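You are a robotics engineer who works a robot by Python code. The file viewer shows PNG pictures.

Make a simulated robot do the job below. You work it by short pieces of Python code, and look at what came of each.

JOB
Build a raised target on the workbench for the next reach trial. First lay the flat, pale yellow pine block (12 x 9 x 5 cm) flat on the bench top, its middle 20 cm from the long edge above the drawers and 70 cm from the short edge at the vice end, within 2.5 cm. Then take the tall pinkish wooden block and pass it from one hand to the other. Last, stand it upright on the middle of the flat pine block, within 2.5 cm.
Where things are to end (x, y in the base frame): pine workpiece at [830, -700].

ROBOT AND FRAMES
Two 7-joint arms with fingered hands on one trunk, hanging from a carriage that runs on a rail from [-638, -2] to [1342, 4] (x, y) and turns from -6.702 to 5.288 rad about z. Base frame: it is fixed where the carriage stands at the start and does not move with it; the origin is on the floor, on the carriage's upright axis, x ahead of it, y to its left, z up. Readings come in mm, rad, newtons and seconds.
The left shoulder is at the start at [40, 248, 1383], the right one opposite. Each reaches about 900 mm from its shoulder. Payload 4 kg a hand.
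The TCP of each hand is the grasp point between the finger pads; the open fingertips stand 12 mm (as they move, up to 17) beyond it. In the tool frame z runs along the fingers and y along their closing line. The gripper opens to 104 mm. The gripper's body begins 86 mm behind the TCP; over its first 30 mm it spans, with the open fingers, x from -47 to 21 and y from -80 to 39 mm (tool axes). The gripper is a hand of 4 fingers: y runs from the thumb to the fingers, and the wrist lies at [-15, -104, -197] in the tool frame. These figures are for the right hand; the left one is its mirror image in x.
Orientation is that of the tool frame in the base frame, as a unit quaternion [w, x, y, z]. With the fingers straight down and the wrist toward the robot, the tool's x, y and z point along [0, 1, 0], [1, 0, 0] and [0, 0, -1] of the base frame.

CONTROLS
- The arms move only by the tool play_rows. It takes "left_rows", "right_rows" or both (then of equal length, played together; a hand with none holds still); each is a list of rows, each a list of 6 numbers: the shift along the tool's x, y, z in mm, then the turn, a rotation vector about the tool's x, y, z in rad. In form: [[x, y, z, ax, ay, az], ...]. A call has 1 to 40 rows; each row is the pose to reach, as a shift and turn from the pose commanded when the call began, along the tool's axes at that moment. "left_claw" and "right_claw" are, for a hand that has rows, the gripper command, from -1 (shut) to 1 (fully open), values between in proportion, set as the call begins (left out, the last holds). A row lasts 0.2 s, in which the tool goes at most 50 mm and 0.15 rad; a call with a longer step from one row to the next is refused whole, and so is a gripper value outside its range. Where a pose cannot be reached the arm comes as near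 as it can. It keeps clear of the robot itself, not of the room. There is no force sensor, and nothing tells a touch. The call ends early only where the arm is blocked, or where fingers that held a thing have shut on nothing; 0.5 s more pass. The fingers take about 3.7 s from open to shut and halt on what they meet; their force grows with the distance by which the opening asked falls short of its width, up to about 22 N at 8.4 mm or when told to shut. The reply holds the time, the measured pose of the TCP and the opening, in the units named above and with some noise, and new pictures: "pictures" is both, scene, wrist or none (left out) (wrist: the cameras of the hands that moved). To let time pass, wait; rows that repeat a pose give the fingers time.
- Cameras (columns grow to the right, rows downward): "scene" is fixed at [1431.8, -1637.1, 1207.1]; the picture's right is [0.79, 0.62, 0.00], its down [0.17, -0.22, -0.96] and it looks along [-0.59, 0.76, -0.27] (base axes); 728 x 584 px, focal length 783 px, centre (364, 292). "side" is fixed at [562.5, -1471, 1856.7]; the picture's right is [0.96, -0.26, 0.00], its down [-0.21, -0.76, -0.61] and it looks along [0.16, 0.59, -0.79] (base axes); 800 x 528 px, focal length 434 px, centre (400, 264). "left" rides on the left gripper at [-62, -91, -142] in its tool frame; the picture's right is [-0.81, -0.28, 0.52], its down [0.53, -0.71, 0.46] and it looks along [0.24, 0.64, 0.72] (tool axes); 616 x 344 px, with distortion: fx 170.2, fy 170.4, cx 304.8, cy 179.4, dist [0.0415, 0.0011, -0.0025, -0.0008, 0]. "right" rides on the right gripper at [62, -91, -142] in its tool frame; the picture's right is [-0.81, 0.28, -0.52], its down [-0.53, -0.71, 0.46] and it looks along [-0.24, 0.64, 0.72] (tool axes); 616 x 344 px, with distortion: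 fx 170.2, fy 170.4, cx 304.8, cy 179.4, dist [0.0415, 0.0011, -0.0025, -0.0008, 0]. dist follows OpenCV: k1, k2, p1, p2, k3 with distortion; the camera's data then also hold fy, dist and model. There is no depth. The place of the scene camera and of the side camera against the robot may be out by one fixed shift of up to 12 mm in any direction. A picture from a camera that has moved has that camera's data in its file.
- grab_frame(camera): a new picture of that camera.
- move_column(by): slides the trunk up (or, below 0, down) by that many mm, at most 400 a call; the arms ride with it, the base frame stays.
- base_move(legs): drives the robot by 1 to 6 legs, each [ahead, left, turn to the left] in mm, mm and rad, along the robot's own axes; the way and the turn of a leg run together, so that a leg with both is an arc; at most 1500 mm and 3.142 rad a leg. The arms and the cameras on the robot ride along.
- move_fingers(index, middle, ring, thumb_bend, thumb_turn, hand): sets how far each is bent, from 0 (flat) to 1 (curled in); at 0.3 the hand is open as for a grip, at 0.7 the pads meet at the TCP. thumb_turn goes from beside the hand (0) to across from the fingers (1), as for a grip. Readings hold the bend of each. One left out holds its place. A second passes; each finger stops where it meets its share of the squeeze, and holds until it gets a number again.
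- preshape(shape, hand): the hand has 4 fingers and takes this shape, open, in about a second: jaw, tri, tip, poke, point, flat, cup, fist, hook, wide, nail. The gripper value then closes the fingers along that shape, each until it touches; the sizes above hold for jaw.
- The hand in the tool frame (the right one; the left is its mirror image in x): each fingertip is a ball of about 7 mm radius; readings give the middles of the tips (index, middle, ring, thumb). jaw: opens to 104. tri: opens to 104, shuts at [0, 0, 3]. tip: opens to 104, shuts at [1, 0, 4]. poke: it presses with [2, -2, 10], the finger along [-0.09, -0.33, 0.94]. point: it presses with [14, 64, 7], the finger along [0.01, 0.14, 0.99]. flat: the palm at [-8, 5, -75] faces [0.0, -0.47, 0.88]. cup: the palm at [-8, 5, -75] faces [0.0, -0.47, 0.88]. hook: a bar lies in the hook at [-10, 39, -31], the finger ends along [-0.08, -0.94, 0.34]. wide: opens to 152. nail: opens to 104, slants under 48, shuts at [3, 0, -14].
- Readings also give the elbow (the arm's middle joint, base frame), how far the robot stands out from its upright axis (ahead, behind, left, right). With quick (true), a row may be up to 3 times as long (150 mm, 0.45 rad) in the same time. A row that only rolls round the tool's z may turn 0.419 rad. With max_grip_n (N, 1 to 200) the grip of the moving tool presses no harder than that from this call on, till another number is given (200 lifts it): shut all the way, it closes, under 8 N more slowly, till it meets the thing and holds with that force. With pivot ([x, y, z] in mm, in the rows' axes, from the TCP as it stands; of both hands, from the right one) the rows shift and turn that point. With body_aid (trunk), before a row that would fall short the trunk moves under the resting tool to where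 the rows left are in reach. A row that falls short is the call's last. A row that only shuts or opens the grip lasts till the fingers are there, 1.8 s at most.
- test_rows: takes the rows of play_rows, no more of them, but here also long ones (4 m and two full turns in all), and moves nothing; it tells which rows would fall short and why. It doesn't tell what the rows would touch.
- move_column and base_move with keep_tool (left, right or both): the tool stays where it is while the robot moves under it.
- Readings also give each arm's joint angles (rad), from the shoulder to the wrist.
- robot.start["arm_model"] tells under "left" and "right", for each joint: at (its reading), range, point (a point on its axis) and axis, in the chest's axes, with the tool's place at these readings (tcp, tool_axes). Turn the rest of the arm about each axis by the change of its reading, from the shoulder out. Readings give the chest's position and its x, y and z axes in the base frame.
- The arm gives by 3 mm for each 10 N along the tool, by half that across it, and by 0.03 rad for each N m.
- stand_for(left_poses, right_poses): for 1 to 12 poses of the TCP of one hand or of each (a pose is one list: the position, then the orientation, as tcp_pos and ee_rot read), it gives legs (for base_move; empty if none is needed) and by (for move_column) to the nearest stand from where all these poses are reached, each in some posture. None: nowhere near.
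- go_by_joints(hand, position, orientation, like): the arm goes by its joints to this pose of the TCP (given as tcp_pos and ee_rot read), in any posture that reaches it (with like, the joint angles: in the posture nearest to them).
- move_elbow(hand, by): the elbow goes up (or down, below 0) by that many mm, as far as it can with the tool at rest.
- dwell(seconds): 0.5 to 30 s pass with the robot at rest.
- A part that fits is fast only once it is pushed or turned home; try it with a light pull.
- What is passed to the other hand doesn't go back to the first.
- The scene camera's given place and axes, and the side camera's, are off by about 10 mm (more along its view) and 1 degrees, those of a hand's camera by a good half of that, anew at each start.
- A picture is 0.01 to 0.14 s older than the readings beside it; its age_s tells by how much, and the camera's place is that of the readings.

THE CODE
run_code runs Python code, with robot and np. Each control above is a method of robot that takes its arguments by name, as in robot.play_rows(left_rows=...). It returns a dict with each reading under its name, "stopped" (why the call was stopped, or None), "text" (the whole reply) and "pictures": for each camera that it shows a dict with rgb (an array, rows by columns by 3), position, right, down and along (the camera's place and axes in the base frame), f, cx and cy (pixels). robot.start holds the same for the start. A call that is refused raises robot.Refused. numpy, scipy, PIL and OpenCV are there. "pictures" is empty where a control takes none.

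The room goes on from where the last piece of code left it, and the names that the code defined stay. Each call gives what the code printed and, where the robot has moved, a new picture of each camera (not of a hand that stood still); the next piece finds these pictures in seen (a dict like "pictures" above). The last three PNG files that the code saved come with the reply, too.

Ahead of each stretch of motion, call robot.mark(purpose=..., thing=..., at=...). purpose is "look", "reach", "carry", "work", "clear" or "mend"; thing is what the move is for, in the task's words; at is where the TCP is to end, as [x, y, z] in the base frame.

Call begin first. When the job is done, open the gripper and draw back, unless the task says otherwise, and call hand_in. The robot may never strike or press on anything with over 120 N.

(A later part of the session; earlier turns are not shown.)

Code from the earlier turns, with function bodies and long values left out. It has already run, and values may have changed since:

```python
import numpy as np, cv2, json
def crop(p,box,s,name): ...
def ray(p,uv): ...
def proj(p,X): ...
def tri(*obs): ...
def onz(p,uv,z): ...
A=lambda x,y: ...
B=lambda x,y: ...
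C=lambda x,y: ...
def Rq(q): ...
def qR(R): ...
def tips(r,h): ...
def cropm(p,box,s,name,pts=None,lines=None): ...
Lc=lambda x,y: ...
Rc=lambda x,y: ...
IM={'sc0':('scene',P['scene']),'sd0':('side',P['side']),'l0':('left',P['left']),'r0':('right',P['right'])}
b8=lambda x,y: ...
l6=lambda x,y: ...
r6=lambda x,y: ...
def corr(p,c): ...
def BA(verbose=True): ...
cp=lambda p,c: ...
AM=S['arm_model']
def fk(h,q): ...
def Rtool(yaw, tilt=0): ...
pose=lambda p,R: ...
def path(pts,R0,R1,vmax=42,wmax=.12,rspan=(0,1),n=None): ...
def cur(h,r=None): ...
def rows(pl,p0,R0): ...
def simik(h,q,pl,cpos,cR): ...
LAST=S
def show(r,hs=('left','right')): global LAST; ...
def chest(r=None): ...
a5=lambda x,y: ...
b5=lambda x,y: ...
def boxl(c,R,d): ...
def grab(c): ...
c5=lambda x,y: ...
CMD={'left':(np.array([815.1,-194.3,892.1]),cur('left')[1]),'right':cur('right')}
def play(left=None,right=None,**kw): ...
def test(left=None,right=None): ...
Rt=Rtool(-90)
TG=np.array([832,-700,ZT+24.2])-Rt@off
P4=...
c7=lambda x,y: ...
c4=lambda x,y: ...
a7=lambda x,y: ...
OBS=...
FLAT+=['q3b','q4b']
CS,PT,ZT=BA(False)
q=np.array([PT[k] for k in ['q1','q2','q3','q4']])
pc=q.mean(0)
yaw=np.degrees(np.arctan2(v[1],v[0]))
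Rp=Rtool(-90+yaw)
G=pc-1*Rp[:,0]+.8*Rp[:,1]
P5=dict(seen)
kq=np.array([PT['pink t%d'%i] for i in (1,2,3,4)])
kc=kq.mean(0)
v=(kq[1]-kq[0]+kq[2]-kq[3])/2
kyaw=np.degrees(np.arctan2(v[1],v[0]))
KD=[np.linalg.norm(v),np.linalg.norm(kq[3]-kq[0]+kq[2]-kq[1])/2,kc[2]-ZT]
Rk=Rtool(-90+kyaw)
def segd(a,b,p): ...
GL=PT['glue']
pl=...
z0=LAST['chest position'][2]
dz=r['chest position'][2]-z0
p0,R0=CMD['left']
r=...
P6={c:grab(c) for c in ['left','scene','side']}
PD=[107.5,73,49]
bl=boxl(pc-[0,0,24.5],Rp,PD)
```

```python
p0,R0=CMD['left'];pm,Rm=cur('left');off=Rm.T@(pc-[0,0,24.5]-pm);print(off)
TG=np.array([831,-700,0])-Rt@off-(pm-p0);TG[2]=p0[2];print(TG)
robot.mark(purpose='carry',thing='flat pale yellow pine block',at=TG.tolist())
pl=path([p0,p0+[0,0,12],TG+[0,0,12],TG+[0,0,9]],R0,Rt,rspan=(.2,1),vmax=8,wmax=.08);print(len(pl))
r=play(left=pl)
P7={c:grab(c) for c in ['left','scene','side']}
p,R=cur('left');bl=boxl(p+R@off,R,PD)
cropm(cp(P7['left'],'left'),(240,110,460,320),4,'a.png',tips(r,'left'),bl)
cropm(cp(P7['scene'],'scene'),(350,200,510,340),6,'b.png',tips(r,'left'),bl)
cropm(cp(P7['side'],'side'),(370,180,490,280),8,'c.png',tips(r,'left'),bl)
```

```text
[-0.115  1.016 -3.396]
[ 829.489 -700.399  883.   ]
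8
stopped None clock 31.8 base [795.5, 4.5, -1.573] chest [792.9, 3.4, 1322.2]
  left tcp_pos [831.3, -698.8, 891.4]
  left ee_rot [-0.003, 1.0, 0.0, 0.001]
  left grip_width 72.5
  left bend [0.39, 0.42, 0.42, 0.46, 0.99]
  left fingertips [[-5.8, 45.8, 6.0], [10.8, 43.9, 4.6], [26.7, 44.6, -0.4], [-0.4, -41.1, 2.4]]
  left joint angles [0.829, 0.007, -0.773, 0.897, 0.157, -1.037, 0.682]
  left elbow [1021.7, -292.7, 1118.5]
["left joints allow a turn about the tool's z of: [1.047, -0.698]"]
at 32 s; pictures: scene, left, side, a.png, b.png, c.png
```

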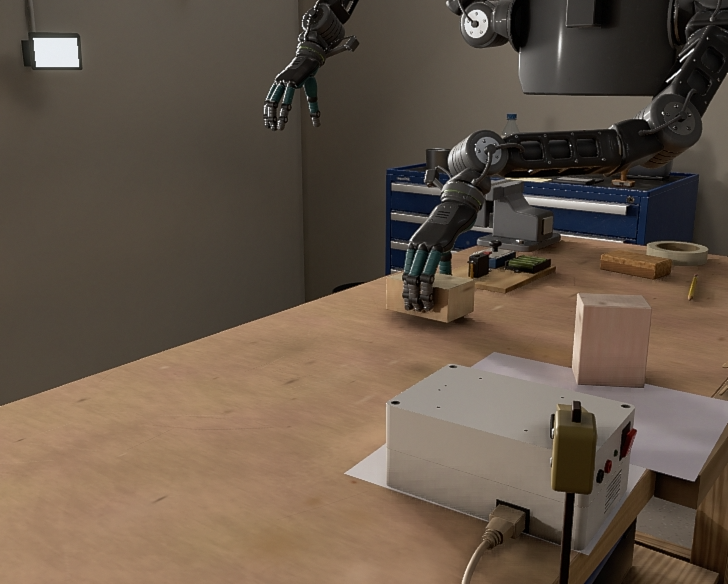

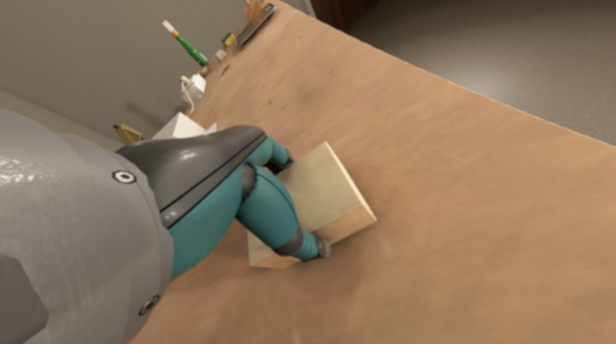

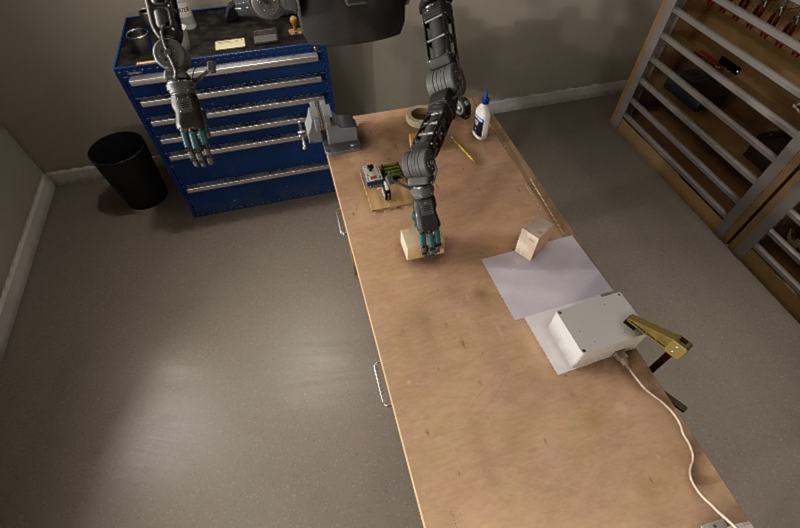

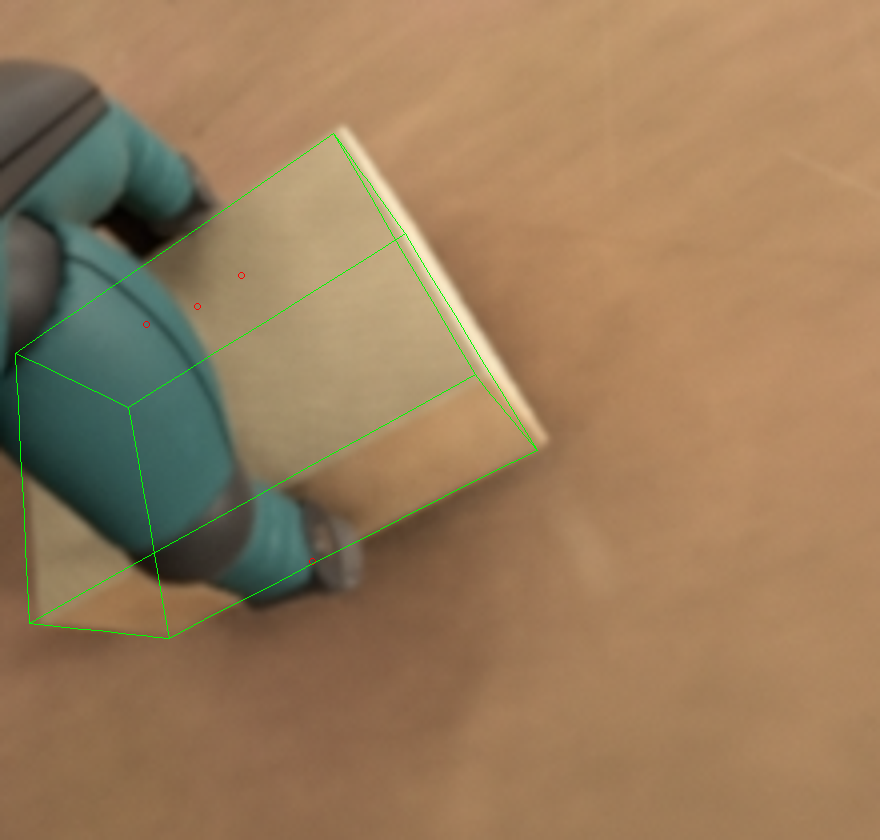

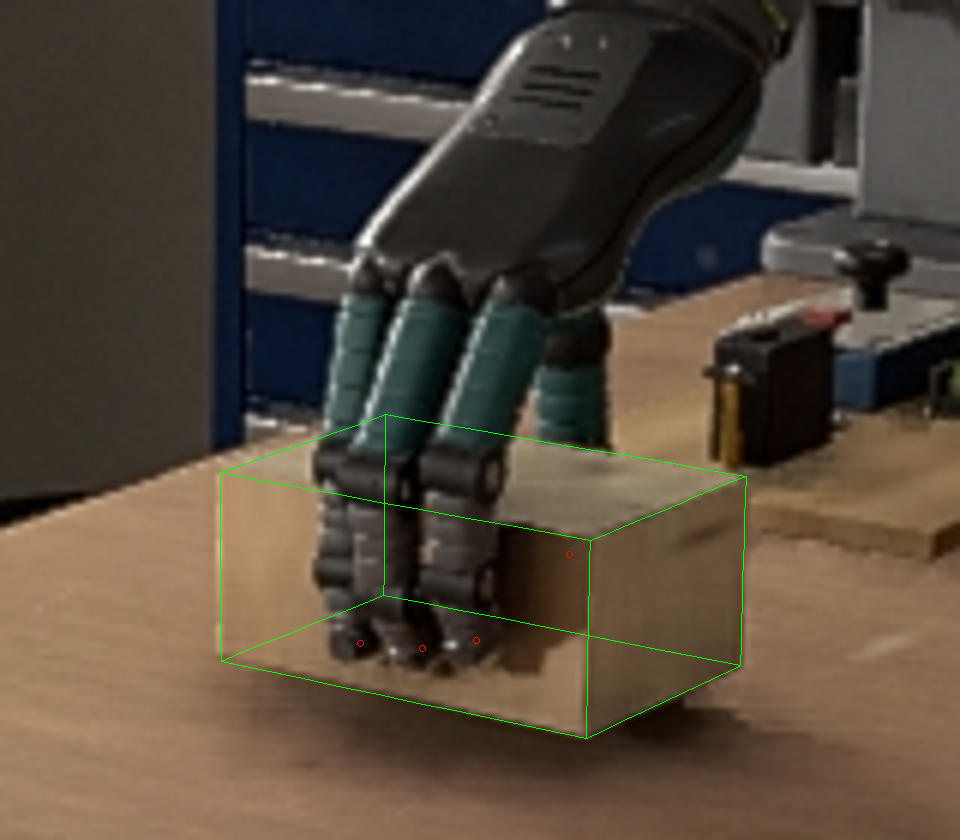

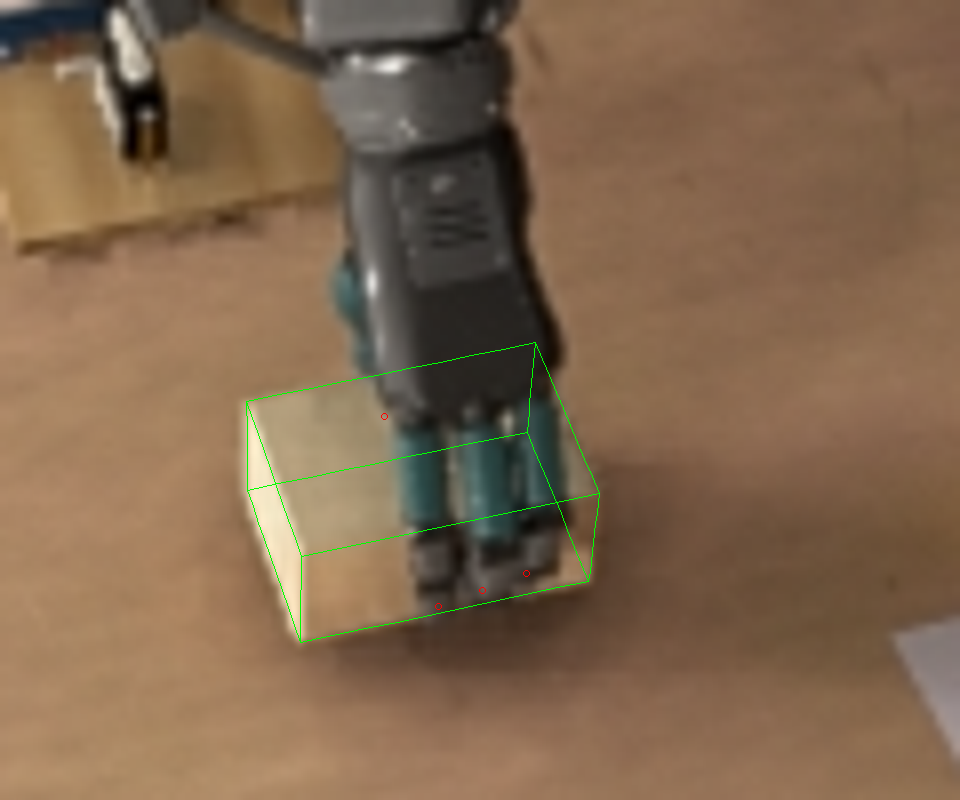

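```python
p0,R0=CMD['left']
r=play(left=path([p0,TG+[0,0,-.5]],R0,Rt,n=4))
robot.mark(purpose='clear',thing='flat pale yellow pine block',at=TG.tolist())
r=play(left=[CMD['left']],left_claw=1)
P8={c:grab(c) for c in ['left','scene','side']}
bl=boxl([830,-700,ZT+24.5],Rt,PD)
cropm(cp(P8['scene'],'scene'),(350,200,510,340),6,'b.png',tips(r,'left'),bl)
cropm(cp(P8['side'],'side'),(370,180,490,280),8,'c.png',tips(r,'left'),bl)
```

```text
stopped None clock 32.9 base [795.5, 4.5, -1.573] chest [792.9, 3.4, 1322.2]
  left tcp_pos [830.6, -698.2, 883.4]
  left ee_rot [-0.003, 1.0, -0.001, 0.001]
  left grip_width 72.6
  left bend [0.39, 0.42, 0.42, 0.46, 1.0]
  left fingertips [[-5.8, 45.8, 6.0], [10.8, 43.9, 4.6], [26.7, 44.6, -0.4], [0.0, -40.9, 2.0]]
  left joint angles [0.826, 0.002, -0.775, 0.876, 0.152, -1.014, 0.684]
  left elbow [1019.4, -290.3, 1123.0]
["left joints allow a turn about the tool's z of: [1.047, -0.698]"]
stopped None clock 34.6 base [795.5, 4.5, -1.573] chest [792.9, 3.3, 1322.2]
  left tcp_pos [830.6, -699.8, 883.3]
  left ee_rot [-0.003, 1.0, -0.001, 0.001]
  left grip_width 101.7
  left bend [0.31, 0.3, 0.3, 0.28, 0.98]
  left fingertips [[-6.5, 57.9, 2.1], [11.5, 59.1, 3.8], [26.9, 59.9, 0.0], [0.3, -60.8, 2.7]]
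  left joint angles [0.827, 0.0, -0.775, 0.871, 0.152, -1.011, 0.682]
  left elbow [1021.5, -292.0, 1119.5]
["left joints allow a turn about the tool's z of: [1.047, -0.698]"]
at 35 s; pictures: scene, left, side, b.png, c.png
```

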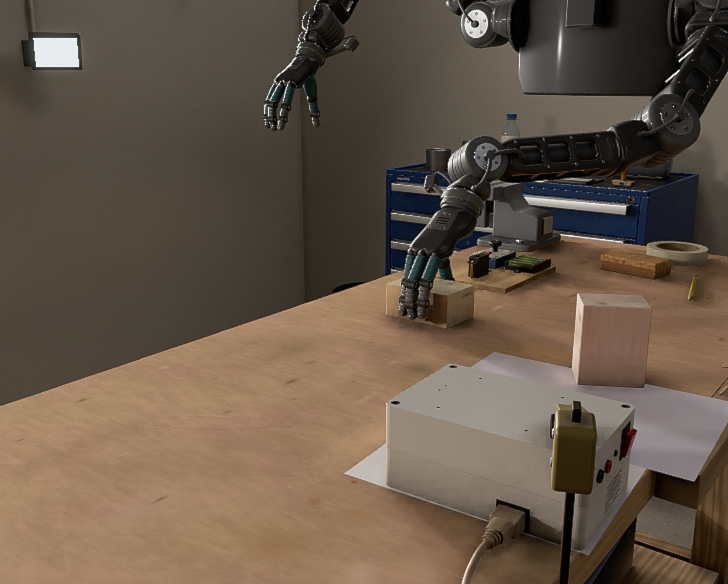

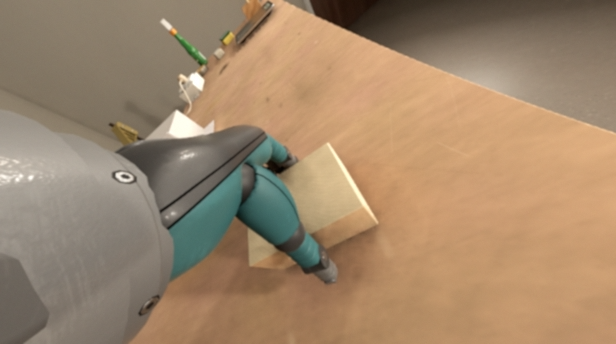

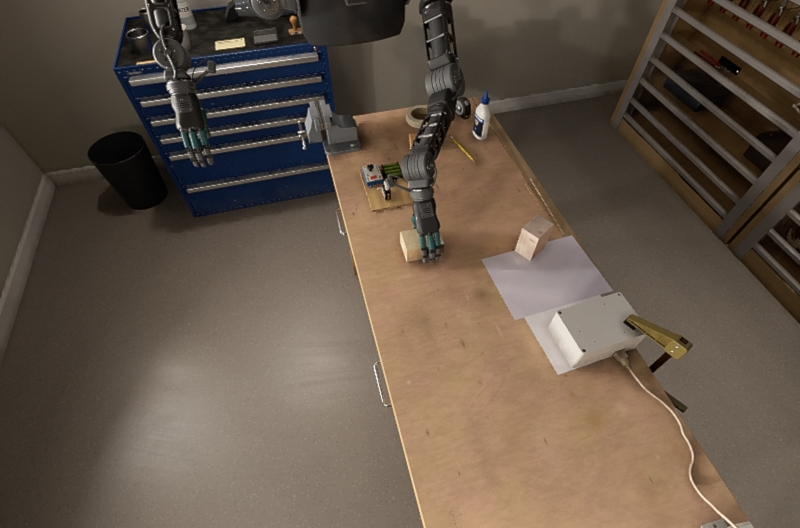

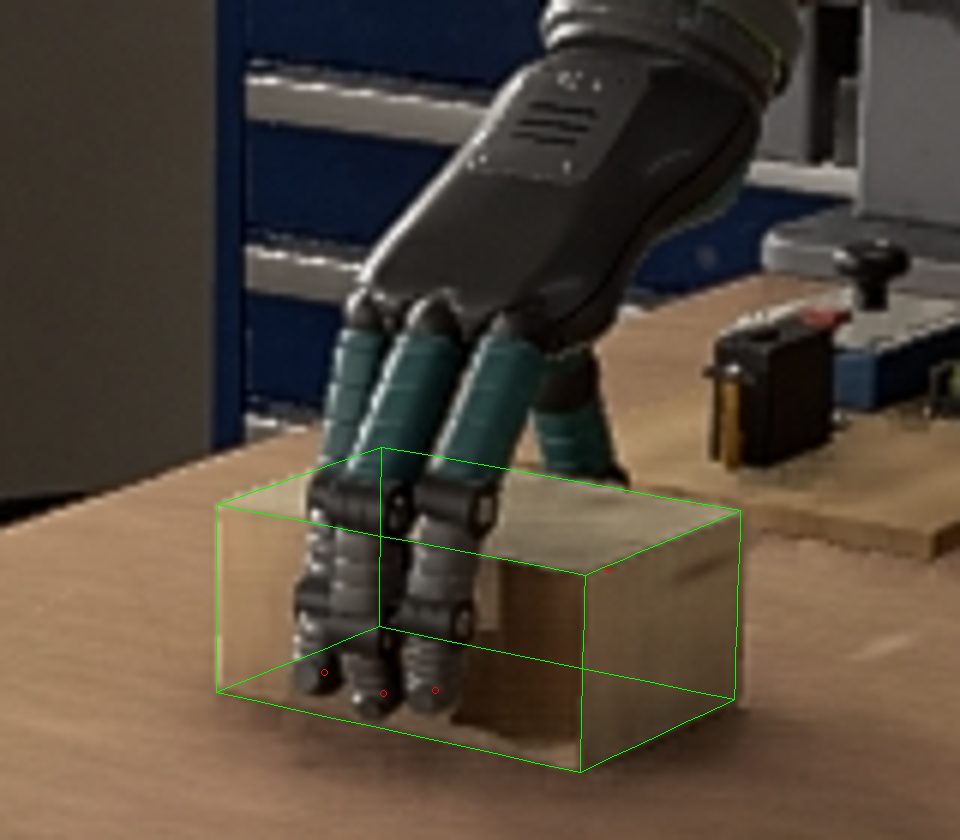

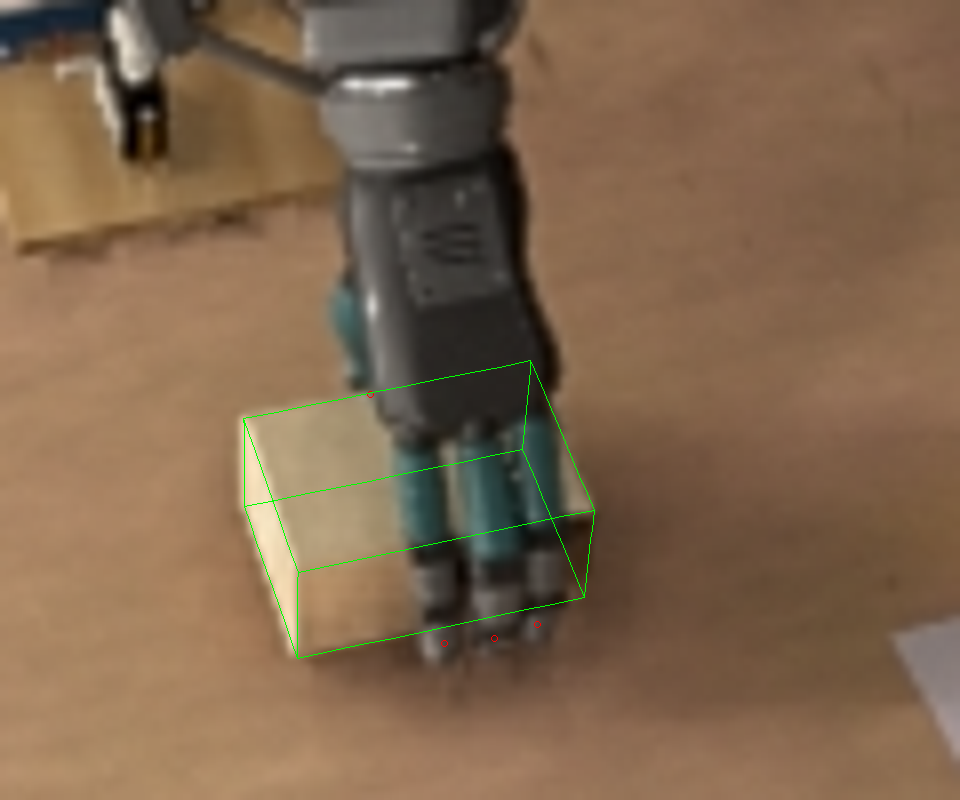

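```python
TH=22
Rg=Rtool(-90+kyaw,TH);K=kc+Rk@[2,0,21]
Rh=Rtool(-90,TH);Rr=Rtool(-90,-90+TH)
H=np.array([832,-700,910.5+50+96-21])
pl1=path([CMD['left'][0],TG+[0,0,110],K-Rg[:,2]*90+[-60,15,0],K-Rg[:,2]*45],Rt,Rg,rspan=(.15,.92))
print(len(pl1));test(left=pl1+[(K,Rg)])
for D in (45,35,30):
    Q=H+Rh@[7,0,D];print('D',D,Q)
    test(left=[(TG+[0,0,80],Rt),(H,Rh),(H,Rh)],right=[CMD['right'],(Q-Rr[:,2]*110,Rr),(Q,Rr)])
test(right=[(Q-Rr[:,2]*110,Rr),(Q,Rr),(Q-[0,0,55],Rr)])
plr=path([CMD['right'][0],Q-Rr[:,2]*250,Q-Rr[:,2]*110],CMD['right'][1],Rr)
for o in simik('right',LAST['right_joint angles'],plr,*chest())[::2]: print(o)
```

```text
12
every row is in reach
left fingertips at the last pose, as now bent (base frame): [[1162.0, -832.0, 937.0], [1176.0, -825.0, 929.0], [1191.0, -818.0, 927.0], [1109.0, -727.0, 936.0]]
D 45 [ 821.633 -700.     991.154]
right hand would fall short: row 2, 3 (row 2: joint 1, 2 at its end (1 is at the shoulder); short by 109.0 mm and 0.244 rad; another posture of the arm reaches the last pose; with body_aid the robot looks for a place from which the rows are in reach)
left fingertips at the last pose, as now bent (base frame): [[826.0, -757.0, 1035.0], [842.0, -758.0, 1028.0], [858.0, -759.0, 1026.0], [832.0, -639.0, 1034.0]]
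right fingertips at the last pose, as now bent (base frame): [[826.0, -760.0, 996.0], [821.0, -761.0, 980.0], [811.0, -761.0, 965.0], [823.0, -643.0, 991.0]]
D 35 [ 825.379 -700.    1000.426]
right hand would fall short: row 2, 3 (row 2: joint 1, 2 at its end (1 is at the shoulder); short by 104.0 mm and 0.244 rad; another posture of the arm reaches the last pose; with body_aid the robot looks for a place from which the rows are in reach)
left fingertips at the last pose, as now bent (base frame): [[826.0, -757.0, 1035.0], [842.0, -758.0, 1028.0], [858.0, -759.0, 1026.0], [832.0, -639.0, 1034.0]]
right fingertips at the last pose, as now bent (base frame): [[830.0, -760.0, 1005.0], [824.0, -761.0, 989.0], [814.0, -761.0, 975.0], [827.0, -643.0, 1000.0]]
D 30 [ 827.252 -700.    1005.062]
right hand would fall short: row 2, 3 (row 2: joint 1, 2 at its end (1 is at the shoulder); short by 103.0 mm and 0.227 rad; another posture of the arm reaches the last pose; with body_aid the robot looks for a place from which the rows are in reach)
left fingertips at the last pose, as now bent (base frame): [[826.0, -757.0, 1035.0], [842.0, -758.0, 1028.0], [858.0, -759.0, 1026.0], [832.0, -639.0, 1034.0]]
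right fingertips at the last pose, as now bent (base frame): [[832.0, -760.0, 1010.0], [826.0, -761.0, 994.0], [816.0, -761.0, 979.0], [829.0, -643.0, 1005.0]]
right hand would fall short: row 1, 2, 3 (row 1: joint 1, 2 at its end (1 is at the shoulder); short by 104.0 mm and 0.244 rad; another posture of the arm reaches the last pose; with body_aid the robot looks for a place from which the rows are in reach)
right fingertips at the last pose, as now bent (base frame): [[832.0, -760.0, 955.0], [826.0, -761.0, 939.0], [816.0, -761.0, 924.0], [829.0, -643.0, 950.0]]
(array([-0.098,  2.541, -0.609,  2.172,  0.722,  0.084,  1.603]), array([ 346.489,  -86.341, 1576.167]), array([ 299.261, -313.644, 1310.413]), np.float64(9.999963180786237e-07))
(array([-0.209,  2.536, -0.489,  2.106,  0.78 ,  0.144,  1.68 ]), array([ 347.914, -116.334, 1569.515]), array([ 311.685, -347.302, 1305.198]), np.float64(6.187047278094448e-06))
(array([-0.397,  2.521, -0.291,  1.98 ,  0.86 ,  0.23 ,  1.795]), array([ 348.453, -163.222, 1549.533]), array([ 334.881, -402.343, 1290.382]), np.float64(1.2622495557738508e-05))
(array([-0.606,  2.504, -0.078,  1.832,  0.934,  0.3  ,  1.887]), array([ 349.258, -208.91 , 1517.948]), array([ 363.333, -456.749, 1267.151]), np.float64(2.6252115154078336e-05))
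(array([-0.838,  2.51 ,  0.145,  1.664,  1.017,  0.361,  1.946]), array([ 356.099, -253.029, 1476.382]), array([ 398.208, -507.72 , 1235.796]), np.float64(5.0342162805031257e-05))
(array([-1.084,  2.559,  0.361,  1.477,  1.116,  0.425,  1.972]), array([ 374.588, -294.226, 1426.366]), array([ 441.541, -552.967, 1195.948]), np.float64(7.292643506411718e-05))
(array([-1.152,  2.566,  0.504,  1.325,  1.296,  0.512,  1.917]), array([ 379.883, -303.069, 1411.55 ]), array([ 451.676, -590.532, 1219.891]), np.float64(0.3990704069306444))
(array([-1.152,  2.566,  0.534,  1.302,  1.481,  0.592,  1.81 ]), array([ 380.555, -303.284, 1412.146]), array([ 454.436, -597.142, 1231.285]), np.float64(0.666324413880134))
at 35 s; pictures: scene, side
```

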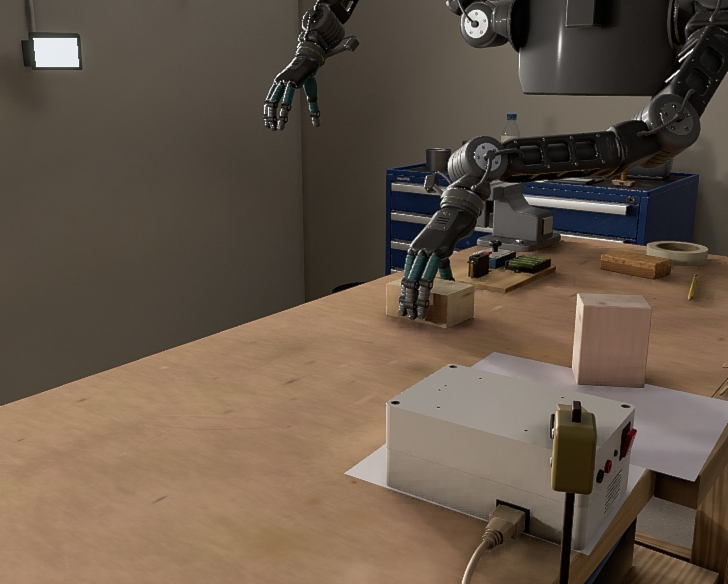

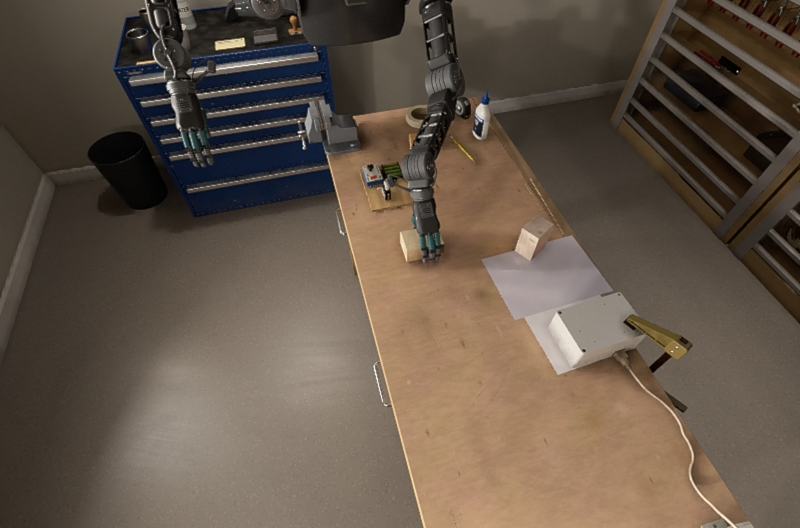

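```python
for o,w in zip(simik('left',LAST['left_joint angles'],pl1,*chest()),pl1): print(w[0].round(),o[1].round(),(np.array(LAST['left_fingertips'])@w[1].T+w[0])[:,2].min().round())
pl1=path([CMD['left'][0],TG+[0,0,120],K-Rg[:,2]*105+[-75,10,0],K-Rg[:,2]*58],Rt,Rg,rspan=(.15,.92),vmax=36)
print([(w[0].round().tolist(),(np.array(LAST['left_fingertips'])@w[1].T+w[0])[:,2].min().round()) for w in pl1])
robot.mark(purpose='reach',thing='tall pinkish wooden block',at=K.tolist())
r=play(left=pl1)
P9={c:grab(c) for c in ['left','scene','side']};S9=LAST
bl=boxl(kc-[0,0,KD[2]/2],Rk,KD)
cropm(cp(P9['left'],'left'),(240,110,460,320),4,'a.png',tips(r,'left'),bl)
cropm(cp(P9['scene'],'scene'),(530,200,728,400),5,'b.png',tips(r,'left'),bl)
cropm(cp(P9['side'],'side'),(480,160,620,280),7,'c.png',tips(r,'left'),bl)
```

```text
[ 830. -701.  892.] [1021. -292. 1120.] 889.0
[ 838. -702.  914.] [1031. -293. 1121.] 911.0
[ 862. -706.  941.] [1051. -294. 1122.] 938.0
[ 896. -712.  962.] [1073. -291. 1121.] 959.0
[ 933. -719.  977.] [1094. -287. 1120.] 973.0
[ 971. -726.  987.] [1112. -282. 1119.] 983.0
[1010. -734.  993.] [1128. -277. 1119.] 989.0
[1050. -742.  997.] [1141. -273. 1121.] 990.0
[1089. -751.  996.] [1151. -272. 1125.] 988.0
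[1124. -760.  991.] [1157. -275. 1132.] 981.0
[1145. -767.  984.] [1159. -281. 1141.] 974.0
[1153. -771.  978.] [1158. -284. 1145.] 968.0
[([830.0, -700.0, 890.0], np.float64(887.0)), ([834.0, -701.0, 908.0], np.float64(904.0)), ([847.0, -704.0, 933.0], np.float64(929.0)), ([873.0, -708.0, 957.0], np.float64(953.0)), ([903.0, -714.0, 975.0], np.float64(971.0)), ([935.0, -720.0, 988.0], np.float64(984.0)), ([969.0, -727.0, 998.0], np.float64(993.0)), ([1003.0, -734.0, 1004.0], np.float64(999.0)), ([1038.0, -741.0, 1008.0], np.float64(1002.0)), ([1073.0, -748.0, 1009.0], np.float64(1001.0)), ([1107.0, -755.0, 1007.0], np.float64(997.0)), ([1134.0, -762.0, 1001.0], np.float64(991.0)), ([1150.0, -766.0, 995.0], np.float64(984.0)), ([1157.0, -768.0, 990.0], np.float64(980.0))]
stopped None clock 37.8 base [795.5, 4.5, -1.573] chest [793.0, 3.2, 1322.5]
  left tcp_pos [1160.0, -767.6, 992.3]
  left ee_rot [0.048, 0.949, 0.252, -0.184]
  left grip_width 98.9
  left bend [0.3, 0.3, 0.3, 0.33, 0.97]
  left fingertips [[-6.2, 59.0, 2.7], [11.5, 59.1, 3.8], [26.9, 59.9, 0.0], [0.8, -60.0, 0.9]]
  left joint angles [0.846, 0.422, -0.325, 0.934, 0.482, -0.981, 0.653]
  left elbow [1162.9, -280.9, 1147.1]
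["left joints allow a turn about the tool's z of: [0.873, -0.873]"]
at 38 s; pictures: scene, left, side, a.png, b.png, c.png
```

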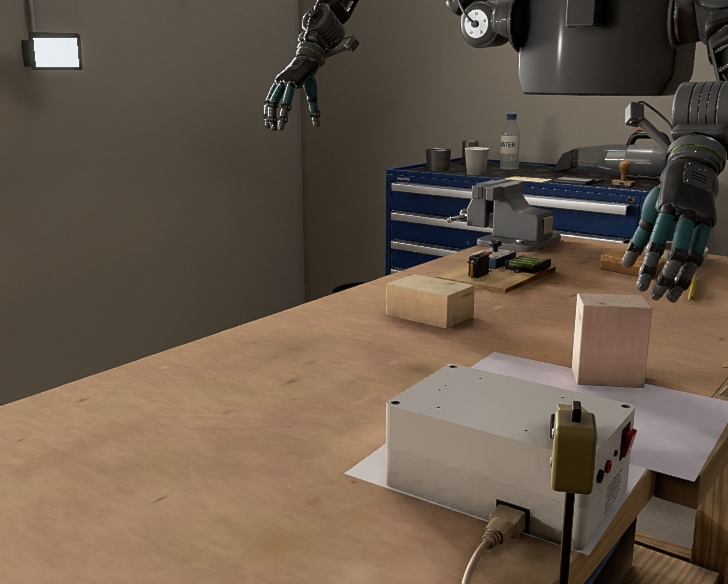

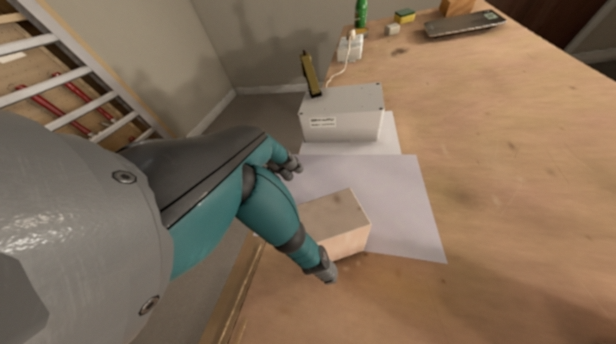

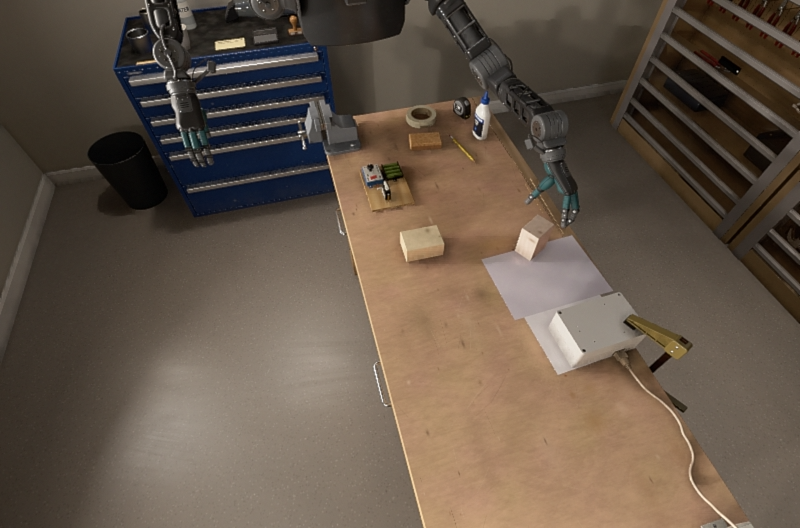

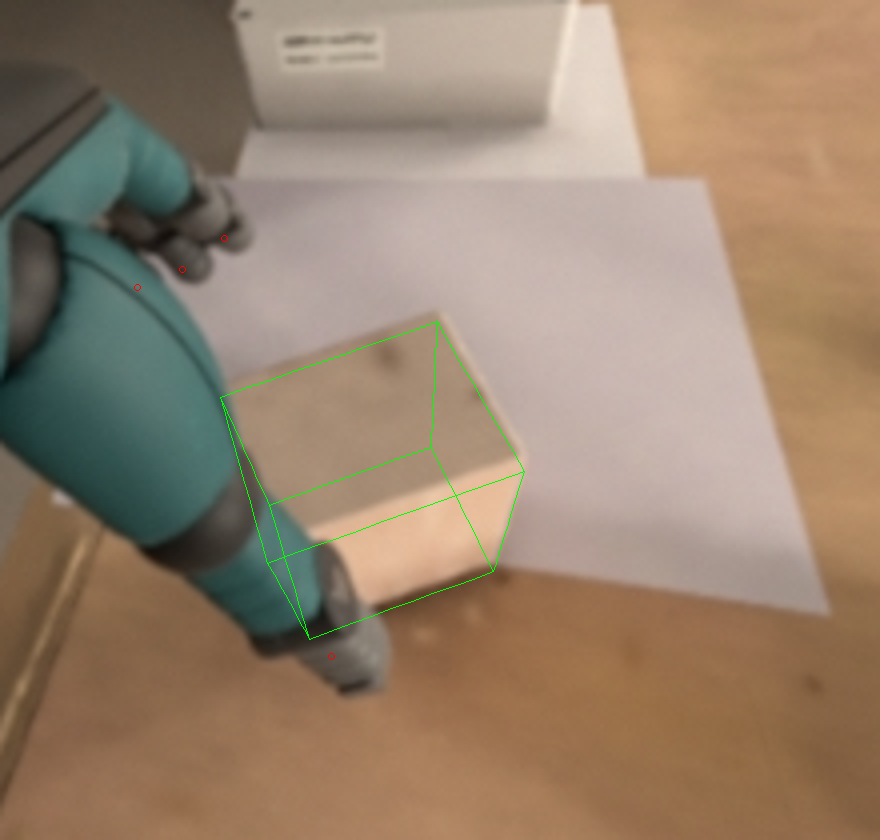

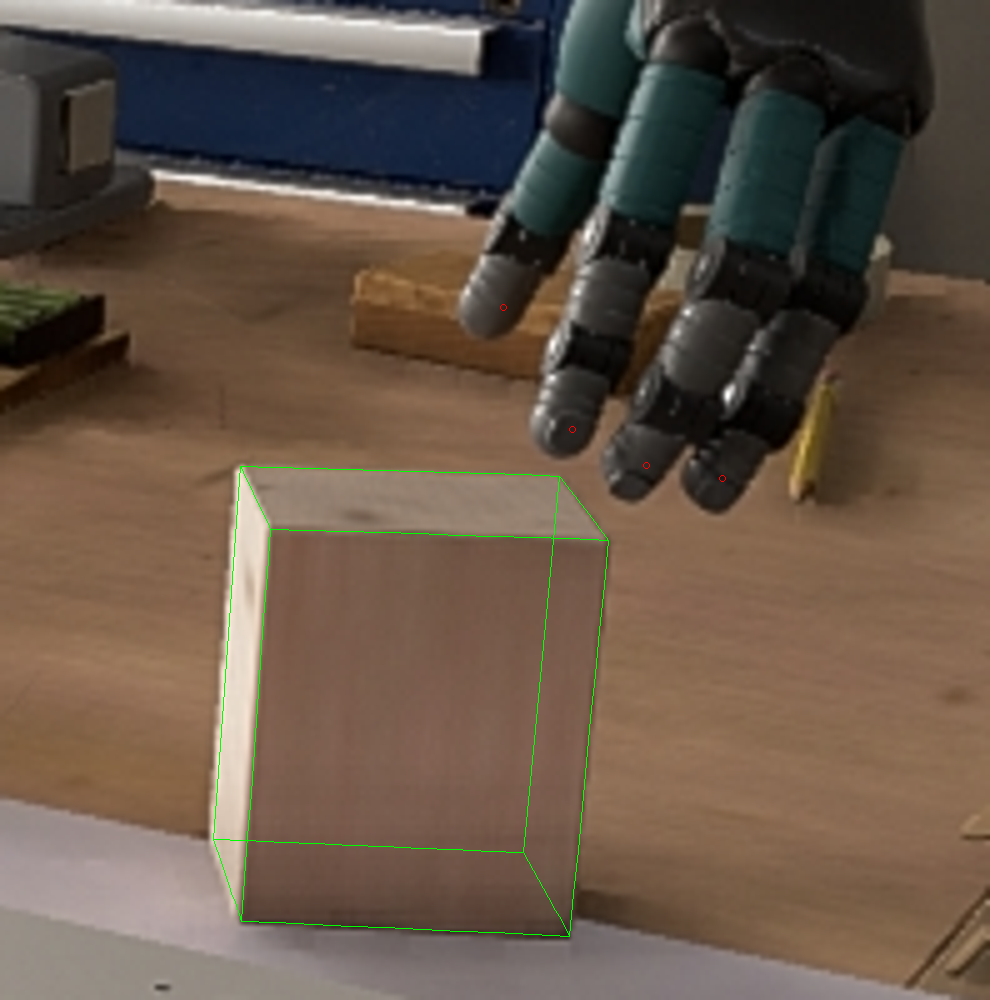

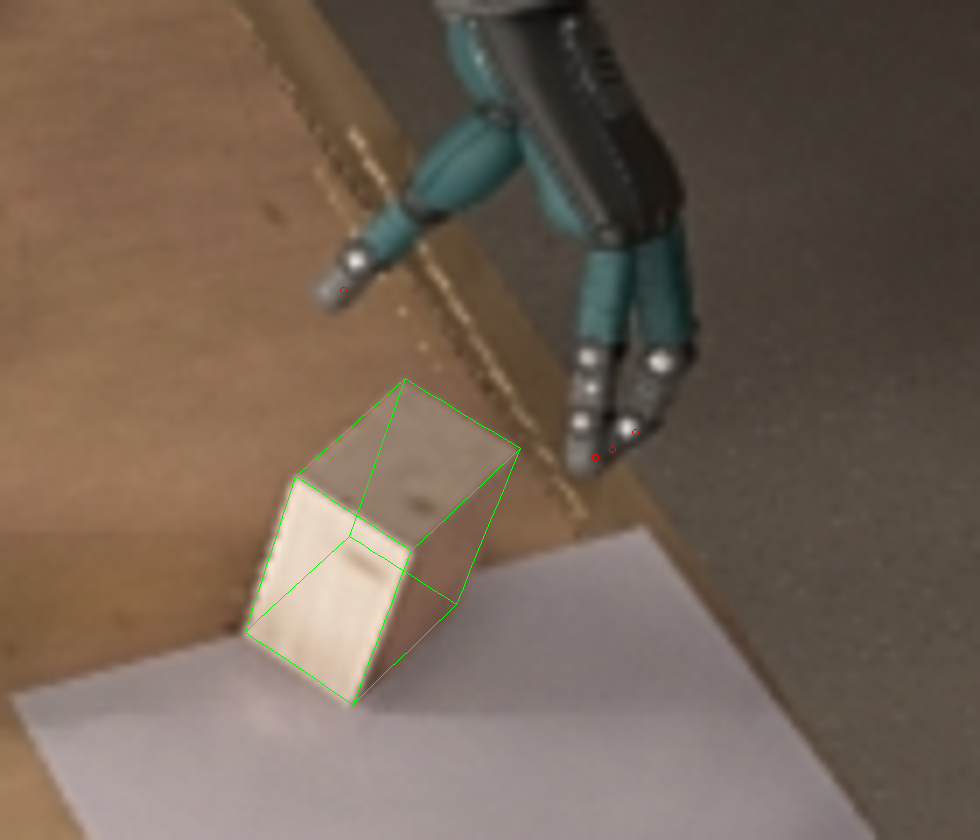

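```python
# average several pose readings of the hand camera (no motion)
def avgpic(c,n=6):
    ps=[grab(c) for _ in range(n)];p=dict(ps[0])
    for k in ['position','right','down','along']: p[k]=np.mean([q[k] for q in ps],0)
    p['rgb']=np.mean([q['rgb'] for q in ps],0);return p,np.array([q['position'] for q in ps])
l9,pp=avgpic('left');print(pp, CMD['left'][0]+CMD['left'][1]@[-62,-91,-142])
IM['l9']=('left',l9)
OBS+=[('l9','pink t1',c4(438,310),1),('l9','pink t4',c4(524,455),1),('l9','pink b4',c4(495,565),1),('l9','paper',c4(830,613),1)]
TL=tips(S9,'left');b5=lambda x,y:(530+x/5,200+y/5);c7=lambda x,y:(480+x/7,160+y/7)
OBS+=[('sc0',TL[3],b5(491,305),1.5),('sc0',TL[0],b5(563,427),1.5),('sc0',TL[1],b5(635,467),1.5),('sc0',TL[2],b5(715,479),1.5),('sd0',TL[3],c7(333,294),1),('sd0',TL[0],c7(582,458),1)]
CS,PT,ZT=BA(False)
kq=np.array([PT['pink t%d'%i] for i in (1,2,3,4)]);kc=kq.mean(0);v=(kq[1]-kq[0]+kq[2]-kq[3])/2;kyaw=np.degrees(np.arctan2(v[1],v[0]))
KD=[np.linalg.norm(v),np.linalg.norm(kq[3]-kq[0]+kq[2]-kq[1])/2,kc[2]-ZT];print(kc,kyaw,KD,ZT,CS['left'])
Q=H+Rh@[7,0,35];W=Q-Rr[:,2]*130;print('W',W)
c,cR=chest();rng=np.random.default_rng(0);rg=np.array(AM['right']['range']);q0=np.array(LAST['right_joint angles']);sols=[]
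for i in range(150):
    qi=rng.uniform(rg[:,0],rg[:,1]);o=simik('right',qi,[(W,Rr)]*3,c,cR)[-1]
    if o[3]<1e-3: sols.append(o)
sols.sort(key=lambda o:np.linalg.norm(o[0]-q0))
a=cur('right')[0]
for o in sols[:25]:
    tr=np.array([cR@fk('right',q0+(o[0]-q0)*t)[0]+c for t in np.linspace(0,1,21)])
    print(o[0].round(2),o[1].round(),'dev',round(max(segd(a,W,x) for x in tr)),'minz',tr[:,2].min().round(),'d',np.linalg.norm(o[0]-q0).round(2))
```

```text
[[1108.6 -693.5 1146.2]
 [1108.6 -693.5 1146.2]
 [1108.6 -693.5 1146.2]
 [1108.6 -693.5 1146.2]
 [1108.6 -693.5 1146.2]
 [1108.6 -693.5 1146.2]] [1107.67  -691.478 1145.362]
[1137.952 -782.043  958.584] 30.59813191381969 [np.float64(74.78296652331682), np.float64(53.4919156695762), np.float64(96.6255228837889)] 861.9581569443452 [-0.006  0.    -0.005 -4.196  1.17  -0.752]
W [ 704.845 -700.    1049.125]
[ 1.32  0.64 -1.78  1.16  0.2   0.33  2.54] [ 374. -304. 1249.] dev 135 minz 987.0 d 3.02
[ 1.26  0.65 -1.66  1.16 -0.03  0.33  2.7 ] [ 372. -299. 1234.] dev 132 minz 995.0 d 3.05
[ 0.8   0.51 -0.8   1.16  1.86 -0.57  0.25] [ 405. -262. 1133.] dev 166 minz 994.0 d 3.08
[ 1.45  0.61 -2.01  1.16  0.61  0.37  2.27] [ 382. -315. 1276.] dev 140 minz 973.0 d 3.09
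[ 1.46  0.6  -2.03  1.16  0.64  0.38  2.26] [ 383. -316. 1278.] dev 140 minz 972.0 d 3.1
[ 0.65  0.3  -0.37  1.16  1.45 -0.81  0.28] [ 459. -248. 1090.] dev 171 minz 1011.0 d 3.11
[ 1.47  0.6  -2.04  1.16  0.66  0.38  2.24] [ 384. -317. 1279.] dev 140 minz 971.0 d 3.11
[ 0.87  0.56 -0.95  1.16  2.02 -0.5   0.19] [ 392. -268. 1151.] dev 165 minz 989.0 d 3.15
[ 1.14  0.65 -1.45  1.16 -0.42  0.35  2.96] [ 373. -289. 1209.] dev 126 minz 1008.0 d 3.16
[ 1.51  0.58 -2.12  1.16  0.78  0.4   2.18] [ 388. -320. 1288.] dev 142 minz 965.0 d 3.17
[ 1.11  0.65 -1.41  1.16 -0.49  0.36  3.  ] [ 373. -287. 1204.] dev 124 minz 1010.0 d 3.19
[ 1.11  0.65 -1.41  1.16 -0.49  0.36  3.  ] [ 373. -287. 1204.] dev 124 minz 1010.0 d 3.19
[ 1.11  0.65 -1.41  1.16 -0.49  0.36  3.  ] [ 373. -287. 1204.] dev 124 minz 1010.0 d 3.19
[ 1.11  0.65 -1.41  1.16 -0.49  0.36  3.  ] [ 373. -287. 1204.] dev 124 minz 1010.0 d 3.19
[ 1.11  0.65 -1.41  1.16 -0.49  0.36  3.  ] [ 373. -287. 1204.] dev 124 minz 1010.0 d 3.19
[ 1.11  0.65 -1.41  1.16 -0.49  0.36  3.  ] [ 373. -287. 1204.] dev 124 minz 1010.0 d 3.19
[ 0.62  0.2  -0.21  1.16  1.31 -0.9   0.25] [ 486. -245. 1079.] dev 176 minz 1018.0 d 3.2
[ 0.96  0.61 -1.13  1.16  2.24 -0.43  0.1 ] [ 382. -275. 1172.] dev 165 minz 982.0 d 3.3
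[ 0.6   0.09 -0.05  1.16  1.17 -1.    0.21] [ 516. -245. 1073.] dev 184 minz 1024.0 d 3.32
[ 1.04  0.63 -1.28  1.16  2.45 -0.39 -0.02] [ 376. -282. 1190.] dev 166 minz 975.0 d 3.49
[ 1.05  0.63 -1.3   1.16  2.48 -0.38 -0.03] [ 376. -283. 1192.] dev 166 minz 974.0 d 3.51
[ 1.06  0.64 -1.31  1.16  2.49 -0.38 -0.04] [ 376. -283. 1193.] dev 166 minz 974.0 d 3.52
[ 0.61 -0.07  0.18  1.16  0.97 -1.13  0.13] [ 560. -247. 1074.] dev 204 minz 1032.0 d 3.54
[ 1.7   0.41 -2.56  1.16  1.34  0.6   1.95] [ 429. -341. 1337.] dev 158 minz 930.0 d 3.64
[ 1.7   0.41 -2.57  1.16  1.34  0.6   1.95] [ 429. -341. 1337.] dev 158 minz 930.0 d 3.64
at 38 s; pictures: none, as the robot has not moved
```

```python
W=Q-Rr[:,2]*140
seq=path([W,Q],Rr,Rr)+path([Q,Q-[0,0,52]],Rr,Rr)+path([Q-[0,0,52],Q-[0,0,52]-Rr[:,2]*170],Rr,Rr)
CAND=[]
for qi in ([1.32,.64,-1.78,1.16,.2,.33,2.54],[.8,.51,-.8,1.16,1.86,-.57,.25],[.7,.4,-.55,1.16,1.6,-.7,.28]):
    o=simik('right',qi,[(W,Rr)],c,cR)[-1];CAND.append(o[0]);print('---',o[0])
    for t in np.linspace(0,1,9):
        p,R,ps,_=fk('right',q0+(o[0]-q0)*t);print('   tcp',(cR@p+c).round(),'z',(cR@R[:,2]).round(2),'elb',(cR@ps[3]+c).round(),'wr',(cR@ps[5]+c).round())
    for x in simik('right',o[0],seq,c,cR)[::2]: print(x[0].round(2),x[1].round(),x[2].round())
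```

```text
--- [ 1.336  0.659 -1.79   1.166  0.196  0.347  2.549]
   tcp [ 311. -412. 1112.] z [ 0.  0. -1.] elb [ 344.  -81. 1576.] wr [ 296. -308. 1309.]
   tcp [ 270. -432. 1113.] z [ 0.2  -0.17 -0.97] elb [ 288.  -38. 1524.] wr [ 237. -295. 1287.]
   tcp [ 251. -452. 1089.] z [ 0.38 -0.3  -0.87] elb [ 247.  -18. 1455.] wr [ 201. -293. 1239.]
   tcp [ 264. -482. 1052.] z [ 0.54 -0.38 -0.75] elb [ 224.  -24. 1381.] wr [ 193. -311. 1177.]
   tcp [ 310. -527. 1016.] z [ 0.68 -0.4  -0.61] elb [ 220.  -57. 1312.] wr [ 216. -352. 1118.]
   tcp [ 386. -579.  994.] z [ 0.8  -0.36 -0.48] elb [ 233. -110. 1260.] wr [ 265. -410. 1077.]
   tcp [ 483. -631.  994.] z [ 0.88 -0.27 -0.39] elb [ 265. -176. 1232.] wr [ 335. -476. 1061.]
   tcp [ 590. -672. 1015.] z [ 0.93 -0.14 -0.35] elb [ 311. -244. 1230.] wr [ 418. -541. 1073.]
   tcp [ 696. -700. 1053.] z [ 0.93 -0.   -0.37] elb [ 369. -302. 1252.] wr [ 507. -596. 1113.]
[ 1.32  0.63 -1.77  1.16  0.2   0.32  2.53] [ 378. -306. 1246.] [ 523. -596. 1106.]
[ 1.24  0.49 -1.71  1.08  0.21  0.25  2.48] [ 419. -319. 1220.] [ 588. -596. 1080.]
[ 1.18  0.36 -1.67  0.99  0.21  0.22  2.44] [ 458. -326. 1200.] [ 637. -596. 1060.]
[ 1.08  0.27 -1.61  0.79  0.19  0.32  2.36] [ 489. -318. 1169.] [ 637. -596. 1008.]
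[ 1.12  0.4  -1.64  0.91  0.19  0.33  2.4 ] [ 447. -315. 1184.] [ 591. -596. 1027.]
[ 1.18  0.56 -1.69  1.02  0.18  0.38  2.45] [ 399. -305. 1209.] [ 525. -596. 1054.]
[ 1.23  0.65 -1.73  1.05  0.17  0.44  2.5 ] [ 373. -296. 1226.] [ 479. -596. 1072.]
--- [ 0.799  0.527 -0.793  1.166  1.867 -0.587  0.242]
   tcp [ 311. -412. 1112.] z [ 0.  0. -1.] elb [ 344.  -81. 1576.] wr [ 296. -308. 1309.]
   tcp [ 278. -458. 1115.] z [ 0.09 -0.17 -0.98] elb [ 287.  -54. 1521.] wr [ 260. -321. 1291.]
   tcp [ 255. -495. 1102.] z [ 0.17 -0.28 -0.94] elb [ 246.  -42. 1452.] wr [ 235. -338. 1260.]
   tcp [ 253. -530. 1074.] z [ 0.28 -0.35 -0.9 ] elb [ 223.  -47. 1375.] wr [ 225. -364. 1221.]
   tcp [ 282. -570. 1040.] z [ 0.41 -0.37 -0.84] elb [ 221.  -69. 1300.] wr [ 235. -401. 1178.]
   tcp [ 344. -613. 1010.] z [ 0.56 -0.35 -0.75] elb [ 240. -107. 1232.] wr [ 269. -447. 1140.]
   tcp [ 439. -655.  998.] z [ 0.71 -0.28 -0.65] elb [ 277. -156. 1180.] wr [ 326. -499. 1113.]
   tcp [ 559. -687. 1012.] z [ 0.84 -0.16 -0.52] elb [ 332. -210. 1146.] wr [ 407. -552. 1103.]
   tcp [ 696. -700. 1053.] z [ 0.93 -0.   -0.37] elb [ 400. -260. 1135.] wr [ 507. -596. 1113.]
[ 0.8   0.5  -0.81  1.16  1.85 -0.56  0.25] [ 408. -263. 1132.] [ 523. -596. 1106.]
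[ 0.81  0.37 -0.87  1.08  1.8  -0.47  0.26] [ 448. -275. 1122.] [ 588. -596. 1080.]
[ 0.82  0.26 -0.89  0.99  1.78 -0.42  0.23] [ 485. -282. 1117.] [ 637. -596. 1060.]
[ 0.76  0.14 -0.76  0.79  1.89 -0.48 -0.09] [ 520. -277. 1104.] [ 637. -596. 1008.]
[ 0.75  0.26 -0.77  0.91  1.89 -0.51 -0.01] [ 480. -270. 1104.] [ 591. -596. 1027.]
[ 0.74  0.41 -0.74  1.02  1.91 -0.59  0.04] [ 434. -260. 1112.] [ 525. -596. 1054.]
[ 0.74  0.49 -0.7   1.05  1.94 -0.65  0.05] [ 409. -253. 1120.] [ 479. -596. 1072.]
--- [ 0.698  0.413 -0.537  1.166  1.62  -0.72   0.28 ]
   tcp [ 311. -412. 1112.] z [ 0.  0. -1.] elb [ 344.  -81. 1576.] wr [ 296. -308. 1309.]
   tcp [ 286. -465. 1115.] z [ 0.07 -0.17 -0.98] elb [ 285.  -58. 1518.] wr [ 267. -327. 1290.]
   tcp [ 266. -508. 1106.] z [ 0.15 -0.29 -0.94] elb [ 243.  -47. 1445.] wr [ 246. -350. 1263.]
   tcp [ 264. -548. 1084.] z [ 0.24 -0.36 -0.9 ] elb [ 222.  -53. 1364.] wr [ 238. -378. 1228.]
   tcp [ 289. -587. 1054.] z [ 0.37 -0.39 -0.85] elb [ 223.  -75. 1284.] wr [ 247. -414. 1190.]
   tcp [ 346. -627. 1024.] z [ 0.52 -0.36 -0.78] elb [ 247. -111. 1213.] wr [ 277. -458. 1153.]
   tcp [ 437. -665. 1009.] z [ 0.68 -0.29 -0.67] elb [ 292. -157. 1157.] wr [ 331. -507. 1125.]
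   tcp [ 557. -693. 1016.] z [ 0.83 -0.17 -0.53] elb [ 353. -206. 1121.] wr [ 408. -555. 1110.]
   tcp [ 696. -700. 1053.] z [ 0.93 -0.   -0.37] elb [ 429. -252. 1107.] wr [ 507. -596. 1113.]
[ 0.7   0.39 -0.55  1.16  1.6  -0.7   0.28] [ 437. -253. 1104.] [ 523. -596. 1106.]
[ 0.71  0.27 -0.61  1.08  1.54 -0.6   0.28] [ 475. -262. 1097.] [ 588. -596. 1080.]
[ 0.72  0.16 -0.64  0.99  1.52 -0.54  0.25] [ 509. -269. 1096.] [ 637. -596. 1060.]
[ 0.71  0.07 -0.56  0.79  1.66 -0.56 -0.06] [ 537. -268. 1093.] [ 637. -596. 1008.]
[ 0.69  0.18 -0.56  0.91  1.66 -0.61  0.03] [ 501. -260. 1090.] [ 591. -596. 1027.]
[ 0.67  0.32 -0.52  1.02  1.68 -0.69  0.08] [ 458. -251. 1094.] [ 525. -596. 1054.]
[ 0.67  0.39 -0.48  1.05  1.72 -0.76  0.09] [ 433. -247. 1100.] [ 479. -596. 1072.]
at 38 s; pictures: none, as the robot has not moved
```

```python
W=np.array([700,-700,1032.])
o=simik('right',[1.22,.65,-1.64,1.12,-.03,.36,2.68],[(W,Rr)],c,cR)[-1];print(o)
tr=np.array([cR@fk('right',q0+(o[0]-q0)*t)[0]+c for t in np.linspace(0,1,21)]);print(tr[:,2].min(),max(segd(a,W,x) for x in tr))
robot.mark(purpose='reach',thing='tall pinkish wooden block',at=W.tolist())
try:
    r=robot.go_by_joints(hand='right',position=W.tolist(),orientation=qR(Rr),like=o[0].tolist());show(r)
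    CMD['right']=(W,Rr)
except robot.Refused as e: print('refused',e)
```

```text
(array([ 1.211,  0.636, -1.628,  1.119, -0.033,  0.355,  2.662]), array([ 376.279, -297.028, 1222.565]), array([ 511.498, -595.634, 1091.915]), np.float64(1.8723744044317077e-06))
984.3120121916738 136.04665404235385
stopped None clock 42.3 base [795.5, 4.5, -1.573] chest [793.0, 1.4, 1322.7]
  left tcp_pos [1159.5, -767.2, 991.8]
  left ee_rot [0.048, 0.948, 0.254, -0.183]
  left grip_width 98.9
  left bend [0.3, 0.3, 0.3, 0.33, 0.97]
  left fingertips [[-6.2, 59.0, 2.7], [11.5, 59.1, 3.8], [26.9, 59.9, 0.0], [0.8, -60.0, 0.9]]
  left joint angles [0.846, 0.422, -0.325, 0.937, 0.48, -0.983, 0.654]
  left elbow [1166.2, -281.1, 1146.4]
  right tcp_pos [699.2, -700.8, 1032.9]
  right ee_rot [-0.001, 0.828, -0.001, 0.56]
  right grip_width 103.7
  right bend [0.3, 0.3, 0.3, 0.3, 0.97]
  right fingertips [[6.5, 58.4, 3.1], [-11.3, 58.7, 3.9], [-28.0, 58.6, 0.2], [-0.3, -59.4, 1.6]]
  right joint angles [1.22, 0.641, -1.644, 1.126, 0.002, 0.353, 2.642]
  right elbow [375.9, -297.5, 1224.1]
at 42 s; pictures: scene, right, side
```

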